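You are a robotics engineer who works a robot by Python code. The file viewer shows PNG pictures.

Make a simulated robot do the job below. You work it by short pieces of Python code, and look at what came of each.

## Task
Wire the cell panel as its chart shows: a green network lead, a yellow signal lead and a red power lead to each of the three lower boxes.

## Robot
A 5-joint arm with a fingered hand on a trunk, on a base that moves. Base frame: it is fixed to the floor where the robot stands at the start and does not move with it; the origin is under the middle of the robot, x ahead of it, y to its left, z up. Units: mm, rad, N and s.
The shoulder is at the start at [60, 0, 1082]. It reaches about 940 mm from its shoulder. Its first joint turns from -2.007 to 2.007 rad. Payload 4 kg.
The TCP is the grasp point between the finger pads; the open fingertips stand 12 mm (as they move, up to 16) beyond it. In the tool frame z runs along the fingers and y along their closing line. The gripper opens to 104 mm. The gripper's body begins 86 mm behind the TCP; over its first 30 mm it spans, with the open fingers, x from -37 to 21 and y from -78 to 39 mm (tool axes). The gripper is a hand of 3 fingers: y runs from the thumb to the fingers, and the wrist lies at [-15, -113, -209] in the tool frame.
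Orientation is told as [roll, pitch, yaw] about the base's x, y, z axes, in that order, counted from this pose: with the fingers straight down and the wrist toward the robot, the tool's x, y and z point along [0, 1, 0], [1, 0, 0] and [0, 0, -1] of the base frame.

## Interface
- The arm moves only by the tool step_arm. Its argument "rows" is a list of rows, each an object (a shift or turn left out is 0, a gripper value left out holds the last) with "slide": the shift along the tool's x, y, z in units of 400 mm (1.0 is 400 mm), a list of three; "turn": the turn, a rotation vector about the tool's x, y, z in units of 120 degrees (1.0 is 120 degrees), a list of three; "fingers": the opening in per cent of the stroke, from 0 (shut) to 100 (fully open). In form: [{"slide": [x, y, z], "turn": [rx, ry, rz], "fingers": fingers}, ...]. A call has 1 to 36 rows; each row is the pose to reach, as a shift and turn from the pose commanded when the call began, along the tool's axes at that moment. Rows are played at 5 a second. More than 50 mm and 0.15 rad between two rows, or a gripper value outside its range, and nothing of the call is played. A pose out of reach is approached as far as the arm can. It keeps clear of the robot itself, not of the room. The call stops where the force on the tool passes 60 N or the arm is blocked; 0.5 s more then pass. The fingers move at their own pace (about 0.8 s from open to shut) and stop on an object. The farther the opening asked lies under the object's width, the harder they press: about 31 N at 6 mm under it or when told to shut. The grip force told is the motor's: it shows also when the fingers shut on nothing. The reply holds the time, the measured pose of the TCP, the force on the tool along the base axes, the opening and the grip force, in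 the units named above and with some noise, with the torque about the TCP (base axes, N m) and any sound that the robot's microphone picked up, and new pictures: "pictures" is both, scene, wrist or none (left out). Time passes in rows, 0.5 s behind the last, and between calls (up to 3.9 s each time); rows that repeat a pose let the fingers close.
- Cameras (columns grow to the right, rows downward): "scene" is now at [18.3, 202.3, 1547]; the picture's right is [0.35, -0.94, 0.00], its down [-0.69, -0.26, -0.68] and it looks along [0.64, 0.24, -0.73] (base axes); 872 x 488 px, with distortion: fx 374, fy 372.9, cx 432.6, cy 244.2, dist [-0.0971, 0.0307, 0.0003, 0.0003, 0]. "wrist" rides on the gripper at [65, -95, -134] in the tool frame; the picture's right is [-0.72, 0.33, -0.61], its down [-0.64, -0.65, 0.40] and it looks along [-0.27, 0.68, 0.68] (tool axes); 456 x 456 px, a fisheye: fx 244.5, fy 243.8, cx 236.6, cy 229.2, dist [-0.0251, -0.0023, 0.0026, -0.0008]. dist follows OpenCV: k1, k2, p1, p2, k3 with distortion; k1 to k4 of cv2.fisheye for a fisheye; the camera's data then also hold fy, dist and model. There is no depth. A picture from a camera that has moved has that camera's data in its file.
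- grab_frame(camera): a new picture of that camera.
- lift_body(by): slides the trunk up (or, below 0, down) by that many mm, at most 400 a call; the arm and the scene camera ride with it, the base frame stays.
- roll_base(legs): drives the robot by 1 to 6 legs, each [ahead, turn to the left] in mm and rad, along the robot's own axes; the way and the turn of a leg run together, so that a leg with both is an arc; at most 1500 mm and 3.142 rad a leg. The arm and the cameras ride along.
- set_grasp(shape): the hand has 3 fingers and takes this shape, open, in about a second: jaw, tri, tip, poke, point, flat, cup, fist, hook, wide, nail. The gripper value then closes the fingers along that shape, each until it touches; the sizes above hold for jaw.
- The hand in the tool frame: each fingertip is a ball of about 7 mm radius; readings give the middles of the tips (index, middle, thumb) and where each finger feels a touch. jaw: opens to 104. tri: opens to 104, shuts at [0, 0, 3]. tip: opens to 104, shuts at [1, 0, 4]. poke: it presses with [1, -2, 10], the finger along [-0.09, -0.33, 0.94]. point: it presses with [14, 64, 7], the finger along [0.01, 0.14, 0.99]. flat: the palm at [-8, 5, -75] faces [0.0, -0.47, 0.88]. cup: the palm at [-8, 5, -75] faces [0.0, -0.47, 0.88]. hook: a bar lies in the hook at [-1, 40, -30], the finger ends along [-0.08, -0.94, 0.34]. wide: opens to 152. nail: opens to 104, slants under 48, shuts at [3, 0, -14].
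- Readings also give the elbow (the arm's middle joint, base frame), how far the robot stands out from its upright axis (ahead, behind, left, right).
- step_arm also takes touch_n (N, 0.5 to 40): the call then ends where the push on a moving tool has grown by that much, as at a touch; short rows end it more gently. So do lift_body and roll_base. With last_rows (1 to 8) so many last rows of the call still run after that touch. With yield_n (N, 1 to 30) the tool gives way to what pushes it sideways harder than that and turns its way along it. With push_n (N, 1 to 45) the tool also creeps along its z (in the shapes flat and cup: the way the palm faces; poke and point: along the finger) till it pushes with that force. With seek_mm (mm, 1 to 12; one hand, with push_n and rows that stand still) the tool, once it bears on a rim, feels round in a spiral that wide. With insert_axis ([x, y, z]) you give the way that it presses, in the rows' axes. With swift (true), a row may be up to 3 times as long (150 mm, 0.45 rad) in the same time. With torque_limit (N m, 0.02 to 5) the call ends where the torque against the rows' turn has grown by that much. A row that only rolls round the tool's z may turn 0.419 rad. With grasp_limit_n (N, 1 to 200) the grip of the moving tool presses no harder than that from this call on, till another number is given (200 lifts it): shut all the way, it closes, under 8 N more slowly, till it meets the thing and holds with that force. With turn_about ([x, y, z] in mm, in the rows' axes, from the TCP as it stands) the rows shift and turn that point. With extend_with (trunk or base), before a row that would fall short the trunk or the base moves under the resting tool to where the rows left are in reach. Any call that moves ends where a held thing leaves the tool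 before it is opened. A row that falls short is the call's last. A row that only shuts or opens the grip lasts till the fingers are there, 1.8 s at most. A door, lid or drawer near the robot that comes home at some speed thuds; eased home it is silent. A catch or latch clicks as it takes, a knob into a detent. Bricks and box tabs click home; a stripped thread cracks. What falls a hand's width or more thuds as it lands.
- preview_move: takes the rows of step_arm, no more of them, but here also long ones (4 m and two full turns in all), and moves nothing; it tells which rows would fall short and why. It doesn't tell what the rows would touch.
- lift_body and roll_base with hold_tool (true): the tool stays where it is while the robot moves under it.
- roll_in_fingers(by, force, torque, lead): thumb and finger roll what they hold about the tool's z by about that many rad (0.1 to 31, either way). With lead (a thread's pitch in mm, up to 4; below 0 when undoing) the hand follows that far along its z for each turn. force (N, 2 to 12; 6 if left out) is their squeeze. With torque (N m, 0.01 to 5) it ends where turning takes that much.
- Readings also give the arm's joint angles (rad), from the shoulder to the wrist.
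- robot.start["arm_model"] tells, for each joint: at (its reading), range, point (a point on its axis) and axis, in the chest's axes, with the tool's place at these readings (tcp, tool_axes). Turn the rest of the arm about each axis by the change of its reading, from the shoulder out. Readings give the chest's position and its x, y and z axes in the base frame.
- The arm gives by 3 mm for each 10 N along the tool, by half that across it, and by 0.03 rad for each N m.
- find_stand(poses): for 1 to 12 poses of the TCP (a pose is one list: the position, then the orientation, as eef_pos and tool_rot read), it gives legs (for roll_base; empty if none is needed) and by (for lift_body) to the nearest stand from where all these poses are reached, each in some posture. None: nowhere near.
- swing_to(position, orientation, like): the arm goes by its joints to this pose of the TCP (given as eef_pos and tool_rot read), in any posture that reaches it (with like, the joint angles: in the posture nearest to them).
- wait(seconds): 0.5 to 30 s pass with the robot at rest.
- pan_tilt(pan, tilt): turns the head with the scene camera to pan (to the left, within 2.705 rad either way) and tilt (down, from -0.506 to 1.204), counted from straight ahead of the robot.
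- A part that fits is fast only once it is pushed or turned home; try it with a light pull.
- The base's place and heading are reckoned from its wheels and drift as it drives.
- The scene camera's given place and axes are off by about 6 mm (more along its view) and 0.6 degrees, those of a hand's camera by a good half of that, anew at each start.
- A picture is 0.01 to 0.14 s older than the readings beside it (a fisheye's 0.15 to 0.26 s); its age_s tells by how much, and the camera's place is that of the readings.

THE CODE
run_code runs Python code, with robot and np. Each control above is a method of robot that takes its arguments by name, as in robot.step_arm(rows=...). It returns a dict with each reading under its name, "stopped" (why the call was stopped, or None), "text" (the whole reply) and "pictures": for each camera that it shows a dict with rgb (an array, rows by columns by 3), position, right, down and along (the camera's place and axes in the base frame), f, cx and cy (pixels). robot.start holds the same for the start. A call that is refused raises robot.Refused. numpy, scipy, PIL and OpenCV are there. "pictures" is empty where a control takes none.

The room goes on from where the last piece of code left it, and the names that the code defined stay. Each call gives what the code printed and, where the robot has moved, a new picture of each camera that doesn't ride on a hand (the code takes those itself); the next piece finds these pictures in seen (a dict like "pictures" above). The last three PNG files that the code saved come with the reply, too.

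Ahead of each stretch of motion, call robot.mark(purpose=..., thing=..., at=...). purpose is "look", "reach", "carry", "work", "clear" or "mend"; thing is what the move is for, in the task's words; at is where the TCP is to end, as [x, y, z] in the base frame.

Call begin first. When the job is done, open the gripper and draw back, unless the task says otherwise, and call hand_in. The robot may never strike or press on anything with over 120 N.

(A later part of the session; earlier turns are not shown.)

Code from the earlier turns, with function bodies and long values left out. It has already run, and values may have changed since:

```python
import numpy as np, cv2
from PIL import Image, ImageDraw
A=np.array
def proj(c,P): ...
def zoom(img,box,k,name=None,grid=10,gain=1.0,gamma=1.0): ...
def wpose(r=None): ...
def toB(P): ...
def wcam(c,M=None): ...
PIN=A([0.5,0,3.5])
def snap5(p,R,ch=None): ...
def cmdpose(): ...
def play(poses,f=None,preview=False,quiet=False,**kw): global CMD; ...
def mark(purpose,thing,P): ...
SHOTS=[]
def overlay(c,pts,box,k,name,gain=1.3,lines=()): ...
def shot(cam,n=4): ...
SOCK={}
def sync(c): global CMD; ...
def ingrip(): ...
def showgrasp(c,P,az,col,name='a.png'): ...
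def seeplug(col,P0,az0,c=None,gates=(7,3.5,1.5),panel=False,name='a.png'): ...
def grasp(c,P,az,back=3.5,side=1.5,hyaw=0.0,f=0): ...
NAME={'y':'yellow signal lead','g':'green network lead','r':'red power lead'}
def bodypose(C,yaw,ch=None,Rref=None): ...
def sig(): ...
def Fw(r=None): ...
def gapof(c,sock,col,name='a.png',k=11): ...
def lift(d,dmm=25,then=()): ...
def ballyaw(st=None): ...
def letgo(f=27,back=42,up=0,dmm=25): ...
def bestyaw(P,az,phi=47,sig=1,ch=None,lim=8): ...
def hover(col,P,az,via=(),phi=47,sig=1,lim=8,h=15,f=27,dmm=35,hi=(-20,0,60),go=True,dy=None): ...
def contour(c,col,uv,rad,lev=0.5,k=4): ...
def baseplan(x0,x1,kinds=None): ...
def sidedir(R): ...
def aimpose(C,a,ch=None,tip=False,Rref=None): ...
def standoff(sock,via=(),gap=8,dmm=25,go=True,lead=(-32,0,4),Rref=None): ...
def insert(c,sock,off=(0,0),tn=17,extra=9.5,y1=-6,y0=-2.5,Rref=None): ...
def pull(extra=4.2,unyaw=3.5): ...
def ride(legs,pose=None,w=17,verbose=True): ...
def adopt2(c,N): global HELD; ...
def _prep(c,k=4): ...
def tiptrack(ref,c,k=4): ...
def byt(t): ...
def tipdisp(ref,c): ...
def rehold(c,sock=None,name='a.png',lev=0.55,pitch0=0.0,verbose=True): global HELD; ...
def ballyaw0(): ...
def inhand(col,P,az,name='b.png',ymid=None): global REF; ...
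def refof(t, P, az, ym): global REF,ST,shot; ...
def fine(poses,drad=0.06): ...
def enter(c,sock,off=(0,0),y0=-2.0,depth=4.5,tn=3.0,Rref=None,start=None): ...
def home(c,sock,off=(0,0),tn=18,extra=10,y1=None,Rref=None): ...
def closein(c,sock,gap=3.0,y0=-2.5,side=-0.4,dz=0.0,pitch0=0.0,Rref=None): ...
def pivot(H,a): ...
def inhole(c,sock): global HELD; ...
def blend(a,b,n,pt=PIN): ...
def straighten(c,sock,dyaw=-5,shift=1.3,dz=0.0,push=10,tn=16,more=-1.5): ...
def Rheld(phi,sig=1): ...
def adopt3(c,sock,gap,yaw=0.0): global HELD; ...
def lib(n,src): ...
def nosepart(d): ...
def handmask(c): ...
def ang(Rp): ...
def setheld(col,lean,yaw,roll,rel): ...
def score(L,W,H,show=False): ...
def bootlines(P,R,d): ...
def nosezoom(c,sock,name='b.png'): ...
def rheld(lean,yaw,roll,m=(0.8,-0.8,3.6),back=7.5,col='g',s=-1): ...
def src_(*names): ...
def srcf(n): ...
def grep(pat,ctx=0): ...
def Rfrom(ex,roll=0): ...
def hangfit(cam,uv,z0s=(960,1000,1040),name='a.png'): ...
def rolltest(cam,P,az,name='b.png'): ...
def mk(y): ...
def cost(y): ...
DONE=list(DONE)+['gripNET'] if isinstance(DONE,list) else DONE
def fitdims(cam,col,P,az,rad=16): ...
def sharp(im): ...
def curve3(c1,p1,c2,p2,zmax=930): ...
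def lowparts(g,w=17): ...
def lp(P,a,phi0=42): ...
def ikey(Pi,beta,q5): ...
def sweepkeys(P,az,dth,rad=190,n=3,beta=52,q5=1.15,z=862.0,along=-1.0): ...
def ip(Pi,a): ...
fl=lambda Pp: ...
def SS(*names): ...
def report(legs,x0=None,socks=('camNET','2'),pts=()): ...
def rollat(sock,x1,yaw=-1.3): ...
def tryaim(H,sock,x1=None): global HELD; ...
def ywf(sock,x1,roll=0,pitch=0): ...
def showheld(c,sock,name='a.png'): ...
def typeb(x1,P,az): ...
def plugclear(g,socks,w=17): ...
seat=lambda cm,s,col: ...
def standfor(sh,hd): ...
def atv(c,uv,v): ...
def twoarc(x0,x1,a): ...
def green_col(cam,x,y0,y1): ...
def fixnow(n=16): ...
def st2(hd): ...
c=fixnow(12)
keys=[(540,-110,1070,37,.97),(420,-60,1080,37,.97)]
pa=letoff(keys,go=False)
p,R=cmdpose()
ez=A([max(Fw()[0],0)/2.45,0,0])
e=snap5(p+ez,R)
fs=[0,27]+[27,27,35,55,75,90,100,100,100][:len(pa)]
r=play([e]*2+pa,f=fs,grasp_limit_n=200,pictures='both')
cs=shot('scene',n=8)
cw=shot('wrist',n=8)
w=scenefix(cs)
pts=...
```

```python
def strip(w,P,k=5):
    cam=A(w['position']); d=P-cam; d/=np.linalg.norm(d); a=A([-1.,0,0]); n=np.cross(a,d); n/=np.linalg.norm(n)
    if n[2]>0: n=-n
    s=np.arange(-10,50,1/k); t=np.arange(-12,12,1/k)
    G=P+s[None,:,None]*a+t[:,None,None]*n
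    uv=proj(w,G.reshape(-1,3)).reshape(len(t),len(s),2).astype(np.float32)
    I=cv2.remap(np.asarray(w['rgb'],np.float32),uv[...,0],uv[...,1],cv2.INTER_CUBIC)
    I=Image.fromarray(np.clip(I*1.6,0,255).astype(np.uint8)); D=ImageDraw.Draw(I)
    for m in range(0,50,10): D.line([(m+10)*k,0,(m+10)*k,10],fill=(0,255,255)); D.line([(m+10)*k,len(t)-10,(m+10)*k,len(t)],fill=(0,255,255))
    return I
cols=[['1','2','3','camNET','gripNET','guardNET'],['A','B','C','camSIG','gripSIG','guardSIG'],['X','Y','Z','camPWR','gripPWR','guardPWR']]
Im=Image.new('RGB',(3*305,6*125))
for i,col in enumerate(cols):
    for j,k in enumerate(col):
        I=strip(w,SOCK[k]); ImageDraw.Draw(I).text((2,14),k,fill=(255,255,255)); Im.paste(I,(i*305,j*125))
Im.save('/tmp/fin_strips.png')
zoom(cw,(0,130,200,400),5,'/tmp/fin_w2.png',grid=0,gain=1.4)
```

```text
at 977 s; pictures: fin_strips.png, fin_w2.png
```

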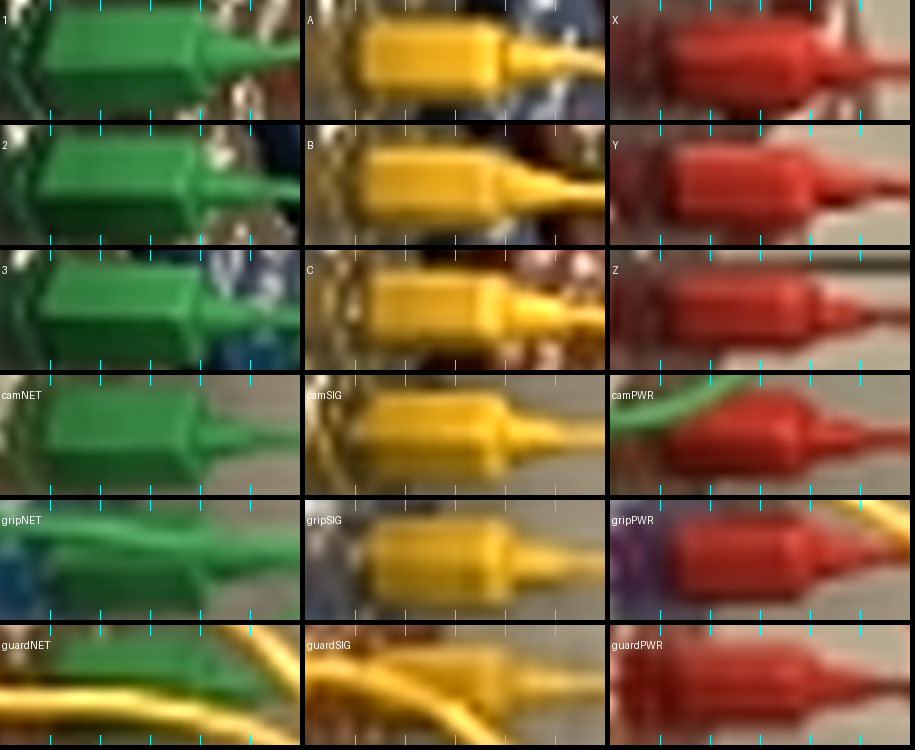

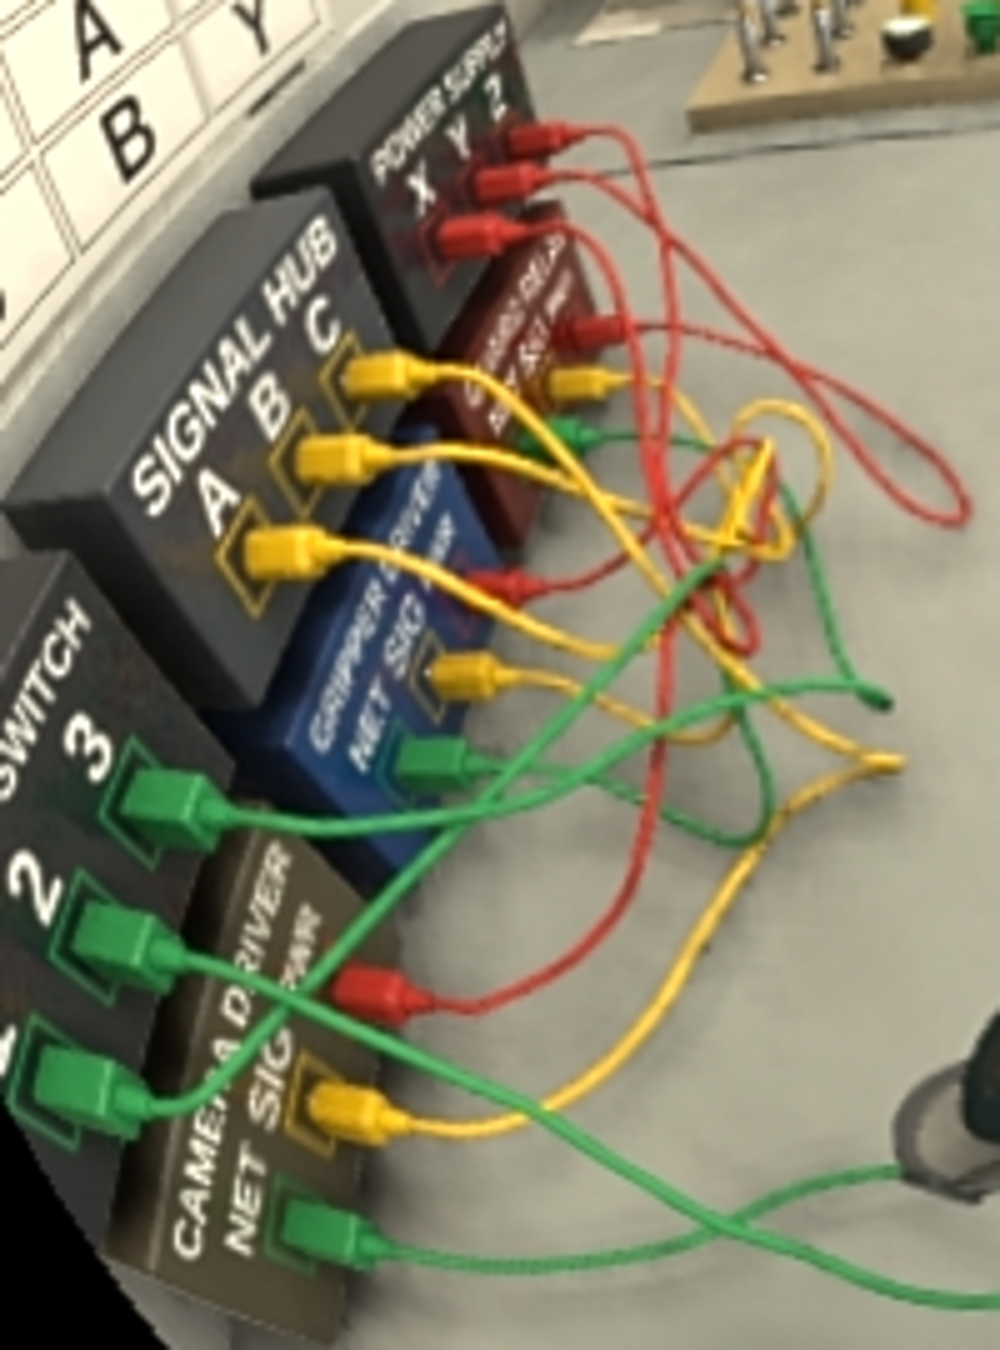

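```python
print(len(SHOTS))
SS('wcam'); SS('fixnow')
rows=[]
for i,s in enumerate(SHOTS):
    if s['rgb'].shape[0]!=456: continue
    try: ww=wcam(s)
    except Exception as e: continue
    cam=A(ww['position'])
    out=[]
    for k in ['C','gripSIG','B','A']:
        P=SOCK[k]; d=P-cam; uv=proj(ww,P[None])[0]
        out.append((k,int(np.linalg.norm(d)),int(np.degrees(np.arccos(d[0]/np.linalg.norm(d)))),uv.round().astype(int).tolist()))
    if min(o[1] for o in out)<260 : rows.append((i,s['st'].get('clock'),out))
for r_ in rows[-200:]:
    print(r_[0],r_[1],r_[2][:2])
```

```text
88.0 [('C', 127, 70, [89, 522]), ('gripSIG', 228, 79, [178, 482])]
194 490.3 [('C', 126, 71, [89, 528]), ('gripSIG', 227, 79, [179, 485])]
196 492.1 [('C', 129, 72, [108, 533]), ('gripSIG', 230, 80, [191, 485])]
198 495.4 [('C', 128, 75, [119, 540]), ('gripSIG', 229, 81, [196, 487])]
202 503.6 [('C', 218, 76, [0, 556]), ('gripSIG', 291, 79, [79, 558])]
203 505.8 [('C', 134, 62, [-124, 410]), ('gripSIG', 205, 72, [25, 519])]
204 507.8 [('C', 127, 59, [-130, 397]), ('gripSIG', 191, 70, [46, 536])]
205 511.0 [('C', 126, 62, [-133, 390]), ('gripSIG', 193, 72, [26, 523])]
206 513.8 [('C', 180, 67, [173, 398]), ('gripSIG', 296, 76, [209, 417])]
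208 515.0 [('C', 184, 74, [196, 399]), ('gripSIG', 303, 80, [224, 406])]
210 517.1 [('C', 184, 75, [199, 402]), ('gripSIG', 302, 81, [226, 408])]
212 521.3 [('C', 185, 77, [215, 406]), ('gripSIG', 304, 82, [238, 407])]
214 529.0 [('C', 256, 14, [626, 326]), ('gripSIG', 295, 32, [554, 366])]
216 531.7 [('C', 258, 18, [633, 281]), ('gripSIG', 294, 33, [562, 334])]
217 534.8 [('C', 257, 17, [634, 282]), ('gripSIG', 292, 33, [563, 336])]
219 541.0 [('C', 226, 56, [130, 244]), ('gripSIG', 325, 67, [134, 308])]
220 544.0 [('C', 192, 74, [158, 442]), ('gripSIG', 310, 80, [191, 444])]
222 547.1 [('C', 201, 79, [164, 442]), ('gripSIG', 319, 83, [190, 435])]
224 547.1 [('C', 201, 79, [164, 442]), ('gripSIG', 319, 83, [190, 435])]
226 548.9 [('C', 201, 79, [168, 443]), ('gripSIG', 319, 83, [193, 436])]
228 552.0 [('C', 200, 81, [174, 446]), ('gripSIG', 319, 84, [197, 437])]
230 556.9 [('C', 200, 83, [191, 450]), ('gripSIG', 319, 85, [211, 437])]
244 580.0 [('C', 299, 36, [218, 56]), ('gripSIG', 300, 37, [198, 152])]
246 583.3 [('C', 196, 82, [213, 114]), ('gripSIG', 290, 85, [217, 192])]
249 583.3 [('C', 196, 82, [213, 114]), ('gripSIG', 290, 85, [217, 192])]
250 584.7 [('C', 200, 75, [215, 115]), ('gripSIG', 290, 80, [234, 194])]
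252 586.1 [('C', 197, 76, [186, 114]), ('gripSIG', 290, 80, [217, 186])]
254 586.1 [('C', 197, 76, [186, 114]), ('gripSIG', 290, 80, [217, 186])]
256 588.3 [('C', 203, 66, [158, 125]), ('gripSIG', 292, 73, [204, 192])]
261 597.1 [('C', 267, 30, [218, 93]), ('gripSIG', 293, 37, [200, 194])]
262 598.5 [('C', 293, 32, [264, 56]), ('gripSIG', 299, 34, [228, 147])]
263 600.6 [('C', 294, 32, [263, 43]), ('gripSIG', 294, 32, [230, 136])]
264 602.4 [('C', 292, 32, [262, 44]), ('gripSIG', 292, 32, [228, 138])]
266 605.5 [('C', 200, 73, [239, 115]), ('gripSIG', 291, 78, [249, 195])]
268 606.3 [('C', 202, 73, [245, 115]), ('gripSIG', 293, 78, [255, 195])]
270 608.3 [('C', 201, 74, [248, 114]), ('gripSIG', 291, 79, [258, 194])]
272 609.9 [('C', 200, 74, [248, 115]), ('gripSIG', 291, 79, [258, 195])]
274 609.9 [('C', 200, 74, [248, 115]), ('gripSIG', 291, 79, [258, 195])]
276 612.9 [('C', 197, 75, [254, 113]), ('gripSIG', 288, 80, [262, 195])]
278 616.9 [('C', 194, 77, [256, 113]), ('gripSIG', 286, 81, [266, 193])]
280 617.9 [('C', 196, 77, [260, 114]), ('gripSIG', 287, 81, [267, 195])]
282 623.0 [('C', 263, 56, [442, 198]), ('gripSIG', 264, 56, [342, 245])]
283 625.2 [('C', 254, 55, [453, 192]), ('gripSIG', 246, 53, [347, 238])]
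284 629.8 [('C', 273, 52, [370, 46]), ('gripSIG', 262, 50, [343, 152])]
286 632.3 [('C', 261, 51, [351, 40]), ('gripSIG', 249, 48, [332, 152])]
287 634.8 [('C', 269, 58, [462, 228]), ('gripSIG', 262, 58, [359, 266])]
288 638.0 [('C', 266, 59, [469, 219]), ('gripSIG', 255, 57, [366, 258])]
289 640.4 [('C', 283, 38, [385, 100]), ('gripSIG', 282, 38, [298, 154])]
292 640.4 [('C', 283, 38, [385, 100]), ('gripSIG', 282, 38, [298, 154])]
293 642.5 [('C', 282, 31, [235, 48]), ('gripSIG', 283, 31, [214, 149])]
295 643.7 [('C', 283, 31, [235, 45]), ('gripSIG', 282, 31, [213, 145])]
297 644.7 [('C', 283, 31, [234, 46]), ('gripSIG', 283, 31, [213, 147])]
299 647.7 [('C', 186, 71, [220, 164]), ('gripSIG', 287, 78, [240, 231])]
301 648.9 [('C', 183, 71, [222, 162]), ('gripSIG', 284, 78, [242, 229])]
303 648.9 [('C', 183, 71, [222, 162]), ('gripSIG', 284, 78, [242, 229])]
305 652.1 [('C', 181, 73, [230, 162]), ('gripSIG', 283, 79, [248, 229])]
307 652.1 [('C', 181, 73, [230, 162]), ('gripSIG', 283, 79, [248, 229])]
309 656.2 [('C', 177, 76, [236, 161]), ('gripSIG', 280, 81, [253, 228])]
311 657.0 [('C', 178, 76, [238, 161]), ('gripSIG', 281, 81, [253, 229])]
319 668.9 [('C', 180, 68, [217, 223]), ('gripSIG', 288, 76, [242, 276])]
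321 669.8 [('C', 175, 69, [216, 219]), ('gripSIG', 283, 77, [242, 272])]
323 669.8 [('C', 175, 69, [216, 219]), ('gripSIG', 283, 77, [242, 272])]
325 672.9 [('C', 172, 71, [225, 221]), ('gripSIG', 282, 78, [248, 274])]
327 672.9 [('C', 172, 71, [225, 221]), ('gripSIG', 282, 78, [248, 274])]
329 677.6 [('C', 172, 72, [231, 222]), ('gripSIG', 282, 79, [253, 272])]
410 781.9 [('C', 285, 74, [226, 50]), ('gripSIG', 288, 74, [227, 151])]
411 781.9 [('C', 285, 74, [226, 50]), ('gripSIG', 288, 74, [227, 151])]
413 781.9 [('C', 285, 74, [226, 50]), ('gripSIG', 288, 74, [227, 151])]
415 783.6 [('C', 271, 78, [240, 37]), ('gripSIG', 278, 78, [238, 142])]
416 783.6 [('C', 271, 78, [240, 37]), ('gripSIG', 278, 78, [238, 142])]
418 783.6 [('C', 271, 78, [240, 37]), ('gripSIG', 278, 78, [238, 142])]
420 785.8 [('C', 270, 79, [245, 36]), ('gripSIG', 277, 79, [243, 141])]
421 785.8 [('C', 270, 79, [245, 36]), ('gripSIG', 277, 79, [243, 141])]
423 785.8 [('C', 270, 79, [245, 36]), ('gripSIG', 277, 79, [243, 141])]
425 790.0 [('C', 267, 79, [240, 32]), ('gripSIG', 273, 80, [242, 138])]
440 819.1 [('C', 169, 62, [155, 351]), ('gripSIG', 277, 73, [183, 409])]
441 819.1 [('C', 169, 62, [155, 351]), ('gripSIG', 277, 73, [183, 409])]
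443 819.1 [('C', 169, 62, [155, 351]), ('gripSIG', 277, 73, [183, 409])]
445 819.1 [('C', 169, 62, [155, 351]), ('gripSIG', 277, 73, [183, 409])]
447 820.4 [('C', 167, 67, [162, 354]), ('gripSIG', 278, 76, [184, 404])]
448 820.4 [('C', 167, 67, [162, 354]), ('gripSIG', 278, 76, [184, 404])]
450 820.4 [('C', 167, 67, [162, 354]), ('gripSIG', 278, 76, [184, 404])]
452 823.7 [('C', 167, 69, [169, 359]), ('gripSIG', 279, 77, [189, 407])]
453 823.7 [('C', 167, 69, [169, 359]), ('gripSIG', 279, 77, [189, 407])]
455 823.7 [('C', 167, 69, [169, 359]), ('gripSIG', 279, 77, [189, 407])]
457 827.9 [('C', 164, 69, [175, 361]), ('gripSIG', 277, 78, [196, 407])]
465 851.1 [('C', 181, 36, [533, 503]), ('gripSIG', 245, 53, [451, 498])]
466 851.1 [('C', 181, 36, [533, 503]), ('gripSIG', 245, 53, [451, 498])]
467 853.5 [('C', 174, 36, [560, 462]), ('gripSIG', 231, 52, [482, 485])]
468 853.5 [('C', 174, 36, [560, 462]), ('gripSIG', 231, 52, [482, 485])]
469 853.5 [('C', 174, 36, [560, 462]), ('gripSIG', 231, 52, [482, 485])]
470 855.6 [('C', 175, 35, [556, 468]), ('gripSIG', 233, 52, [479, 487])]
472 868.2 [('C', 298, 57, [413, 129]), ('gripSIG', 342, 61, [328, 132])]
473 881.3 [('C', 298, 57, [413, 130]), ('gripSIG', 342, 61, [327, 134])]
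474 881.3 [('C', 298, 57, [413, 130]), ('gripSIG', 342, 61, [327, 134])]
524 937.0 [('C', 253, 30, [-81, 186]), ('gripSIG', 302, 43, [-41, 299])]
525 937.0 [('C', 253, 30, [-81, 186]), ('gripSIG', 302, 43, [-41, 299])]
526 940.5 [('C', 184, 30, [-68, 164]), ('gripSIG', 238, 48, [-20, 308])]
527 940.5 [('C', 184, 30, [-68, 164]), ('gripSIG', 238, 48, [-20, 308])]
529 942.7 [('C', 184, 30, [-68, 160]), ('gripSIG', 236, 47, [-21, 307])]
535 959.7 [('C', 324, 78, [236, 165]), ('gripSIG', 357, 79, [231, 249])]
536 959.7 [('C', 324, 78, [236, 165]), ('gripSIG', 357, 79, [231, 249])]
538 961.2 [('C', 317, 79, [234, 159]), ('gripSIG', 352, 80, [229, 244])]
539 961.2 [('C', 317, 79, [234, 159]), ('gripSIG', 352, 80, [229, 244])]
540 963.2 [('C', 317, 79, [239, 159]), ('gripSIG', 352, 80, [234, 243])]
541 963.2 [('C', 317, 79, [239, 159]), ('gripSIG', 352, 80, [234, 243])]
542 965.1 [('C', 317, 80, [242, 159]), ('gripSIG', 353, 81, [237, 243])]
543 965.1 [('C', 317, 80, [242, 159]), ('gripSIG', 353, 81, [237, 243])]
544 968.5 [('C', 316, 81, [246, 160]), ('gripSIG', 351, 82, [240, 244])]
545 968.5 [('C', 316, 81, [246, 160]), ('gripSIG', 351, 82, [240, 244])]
at 977 s; pictures: none, as the robot has not moved
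```

```python
ks=['A','B','C','camSIG','gripSIG','guardSIG']
ids=[280,311,329,425,457,545]
Im=Image.new('RGB',(6*185,len(ids)*75+75))
for j,i in enumerate(ids+[None]):
    ww=wcam(SHOTS[i] if i is not None else cw)
    for a,k in enumerate(ks):
        I=strip(dict(ww,rgb=np.asarray(ww['rgb'],np.float32)*.8),SOCK[k],k=3); ImageDraw.Draw(I).text((2,14),f'{k} {i}',fill=(255,255,255)); Im.paste(I,(a*185,j*75))
Im.resize((int(Im.width*1.4),int(Im.height*1.4)),Image.BICUBIC).save('/tmp/cmp.png')
zoom(SHOTS[545],(170,90,330,330),5,'/tmp/cmp2.png',grid=0,gain=1.3)
zoom(SHOTS[329],(170,130,330,330),5,'/tmp/cmp3.png',grid=0,gain=1.3)
```

```text
at 977 s; pictures: cmp.png, cmp2.png, cmp3.png
```

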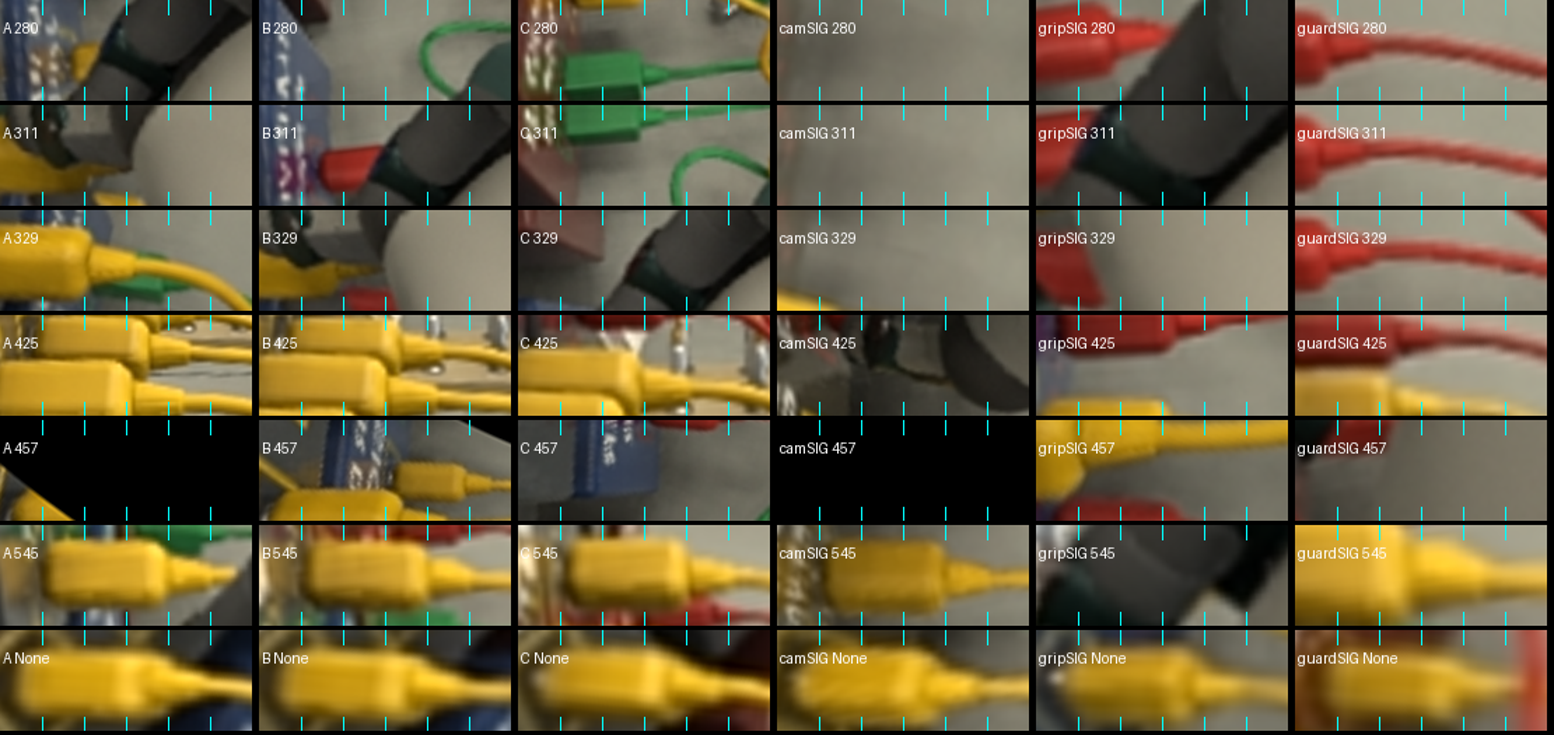

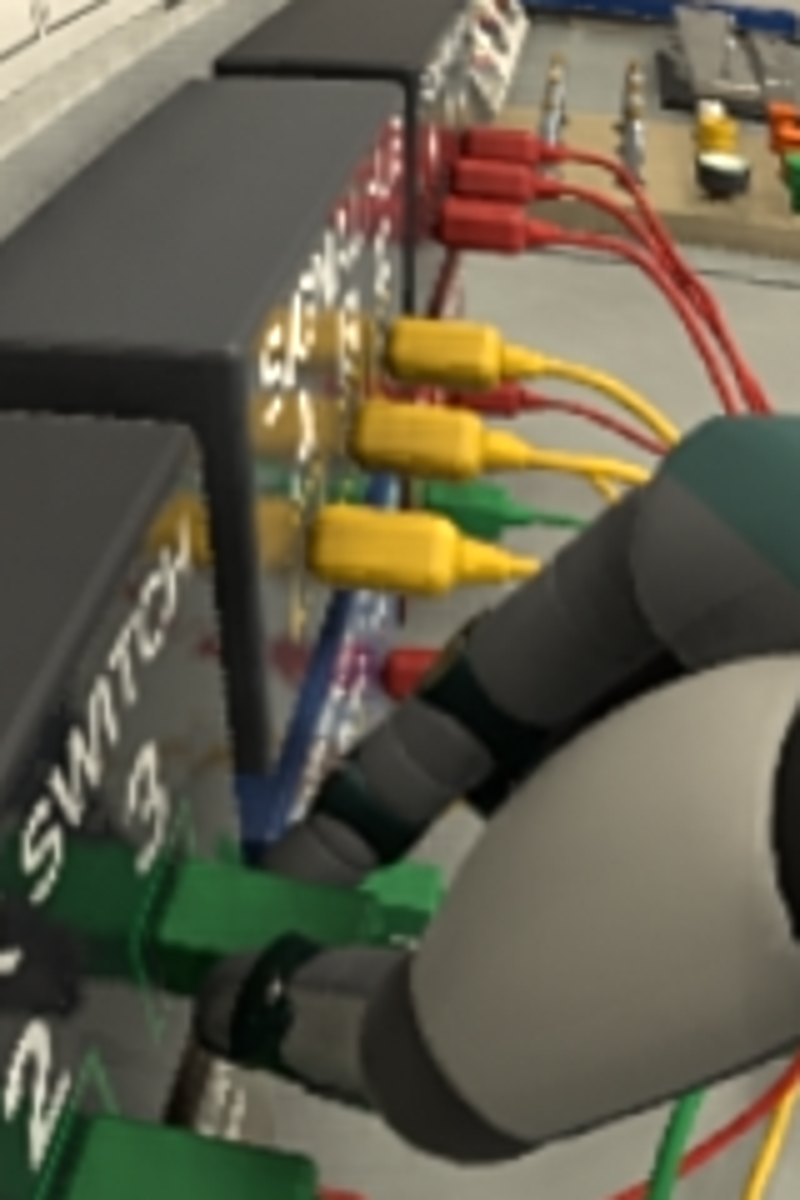

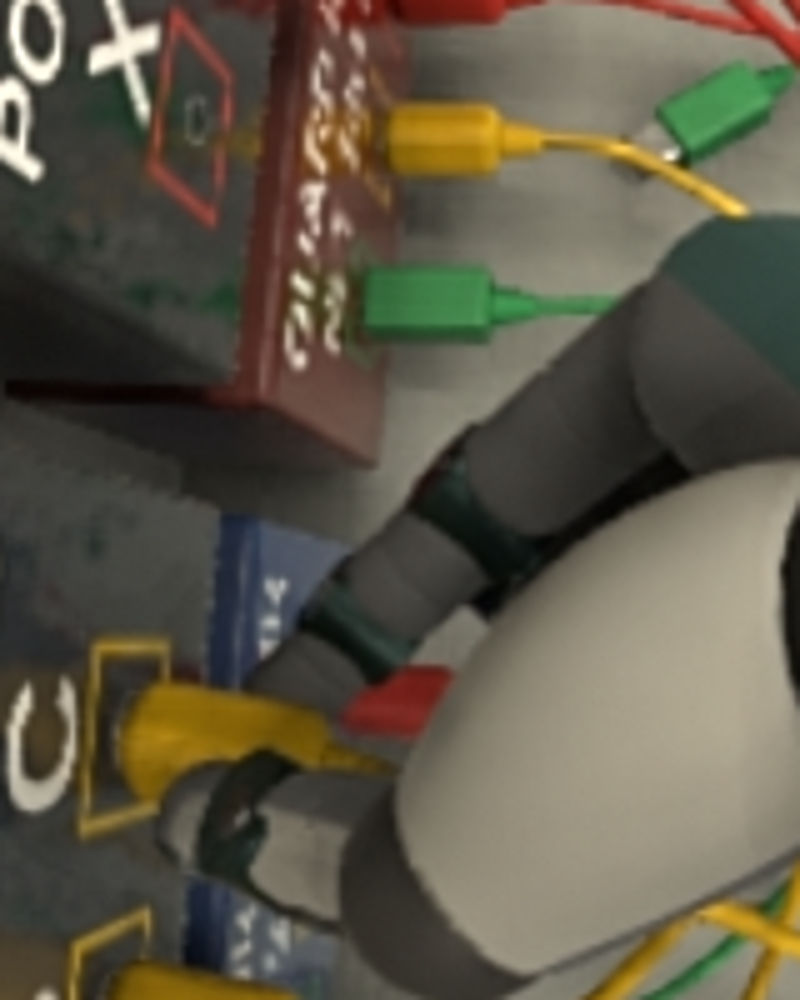

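Request:
hand_in()

```text
Handed in.
```

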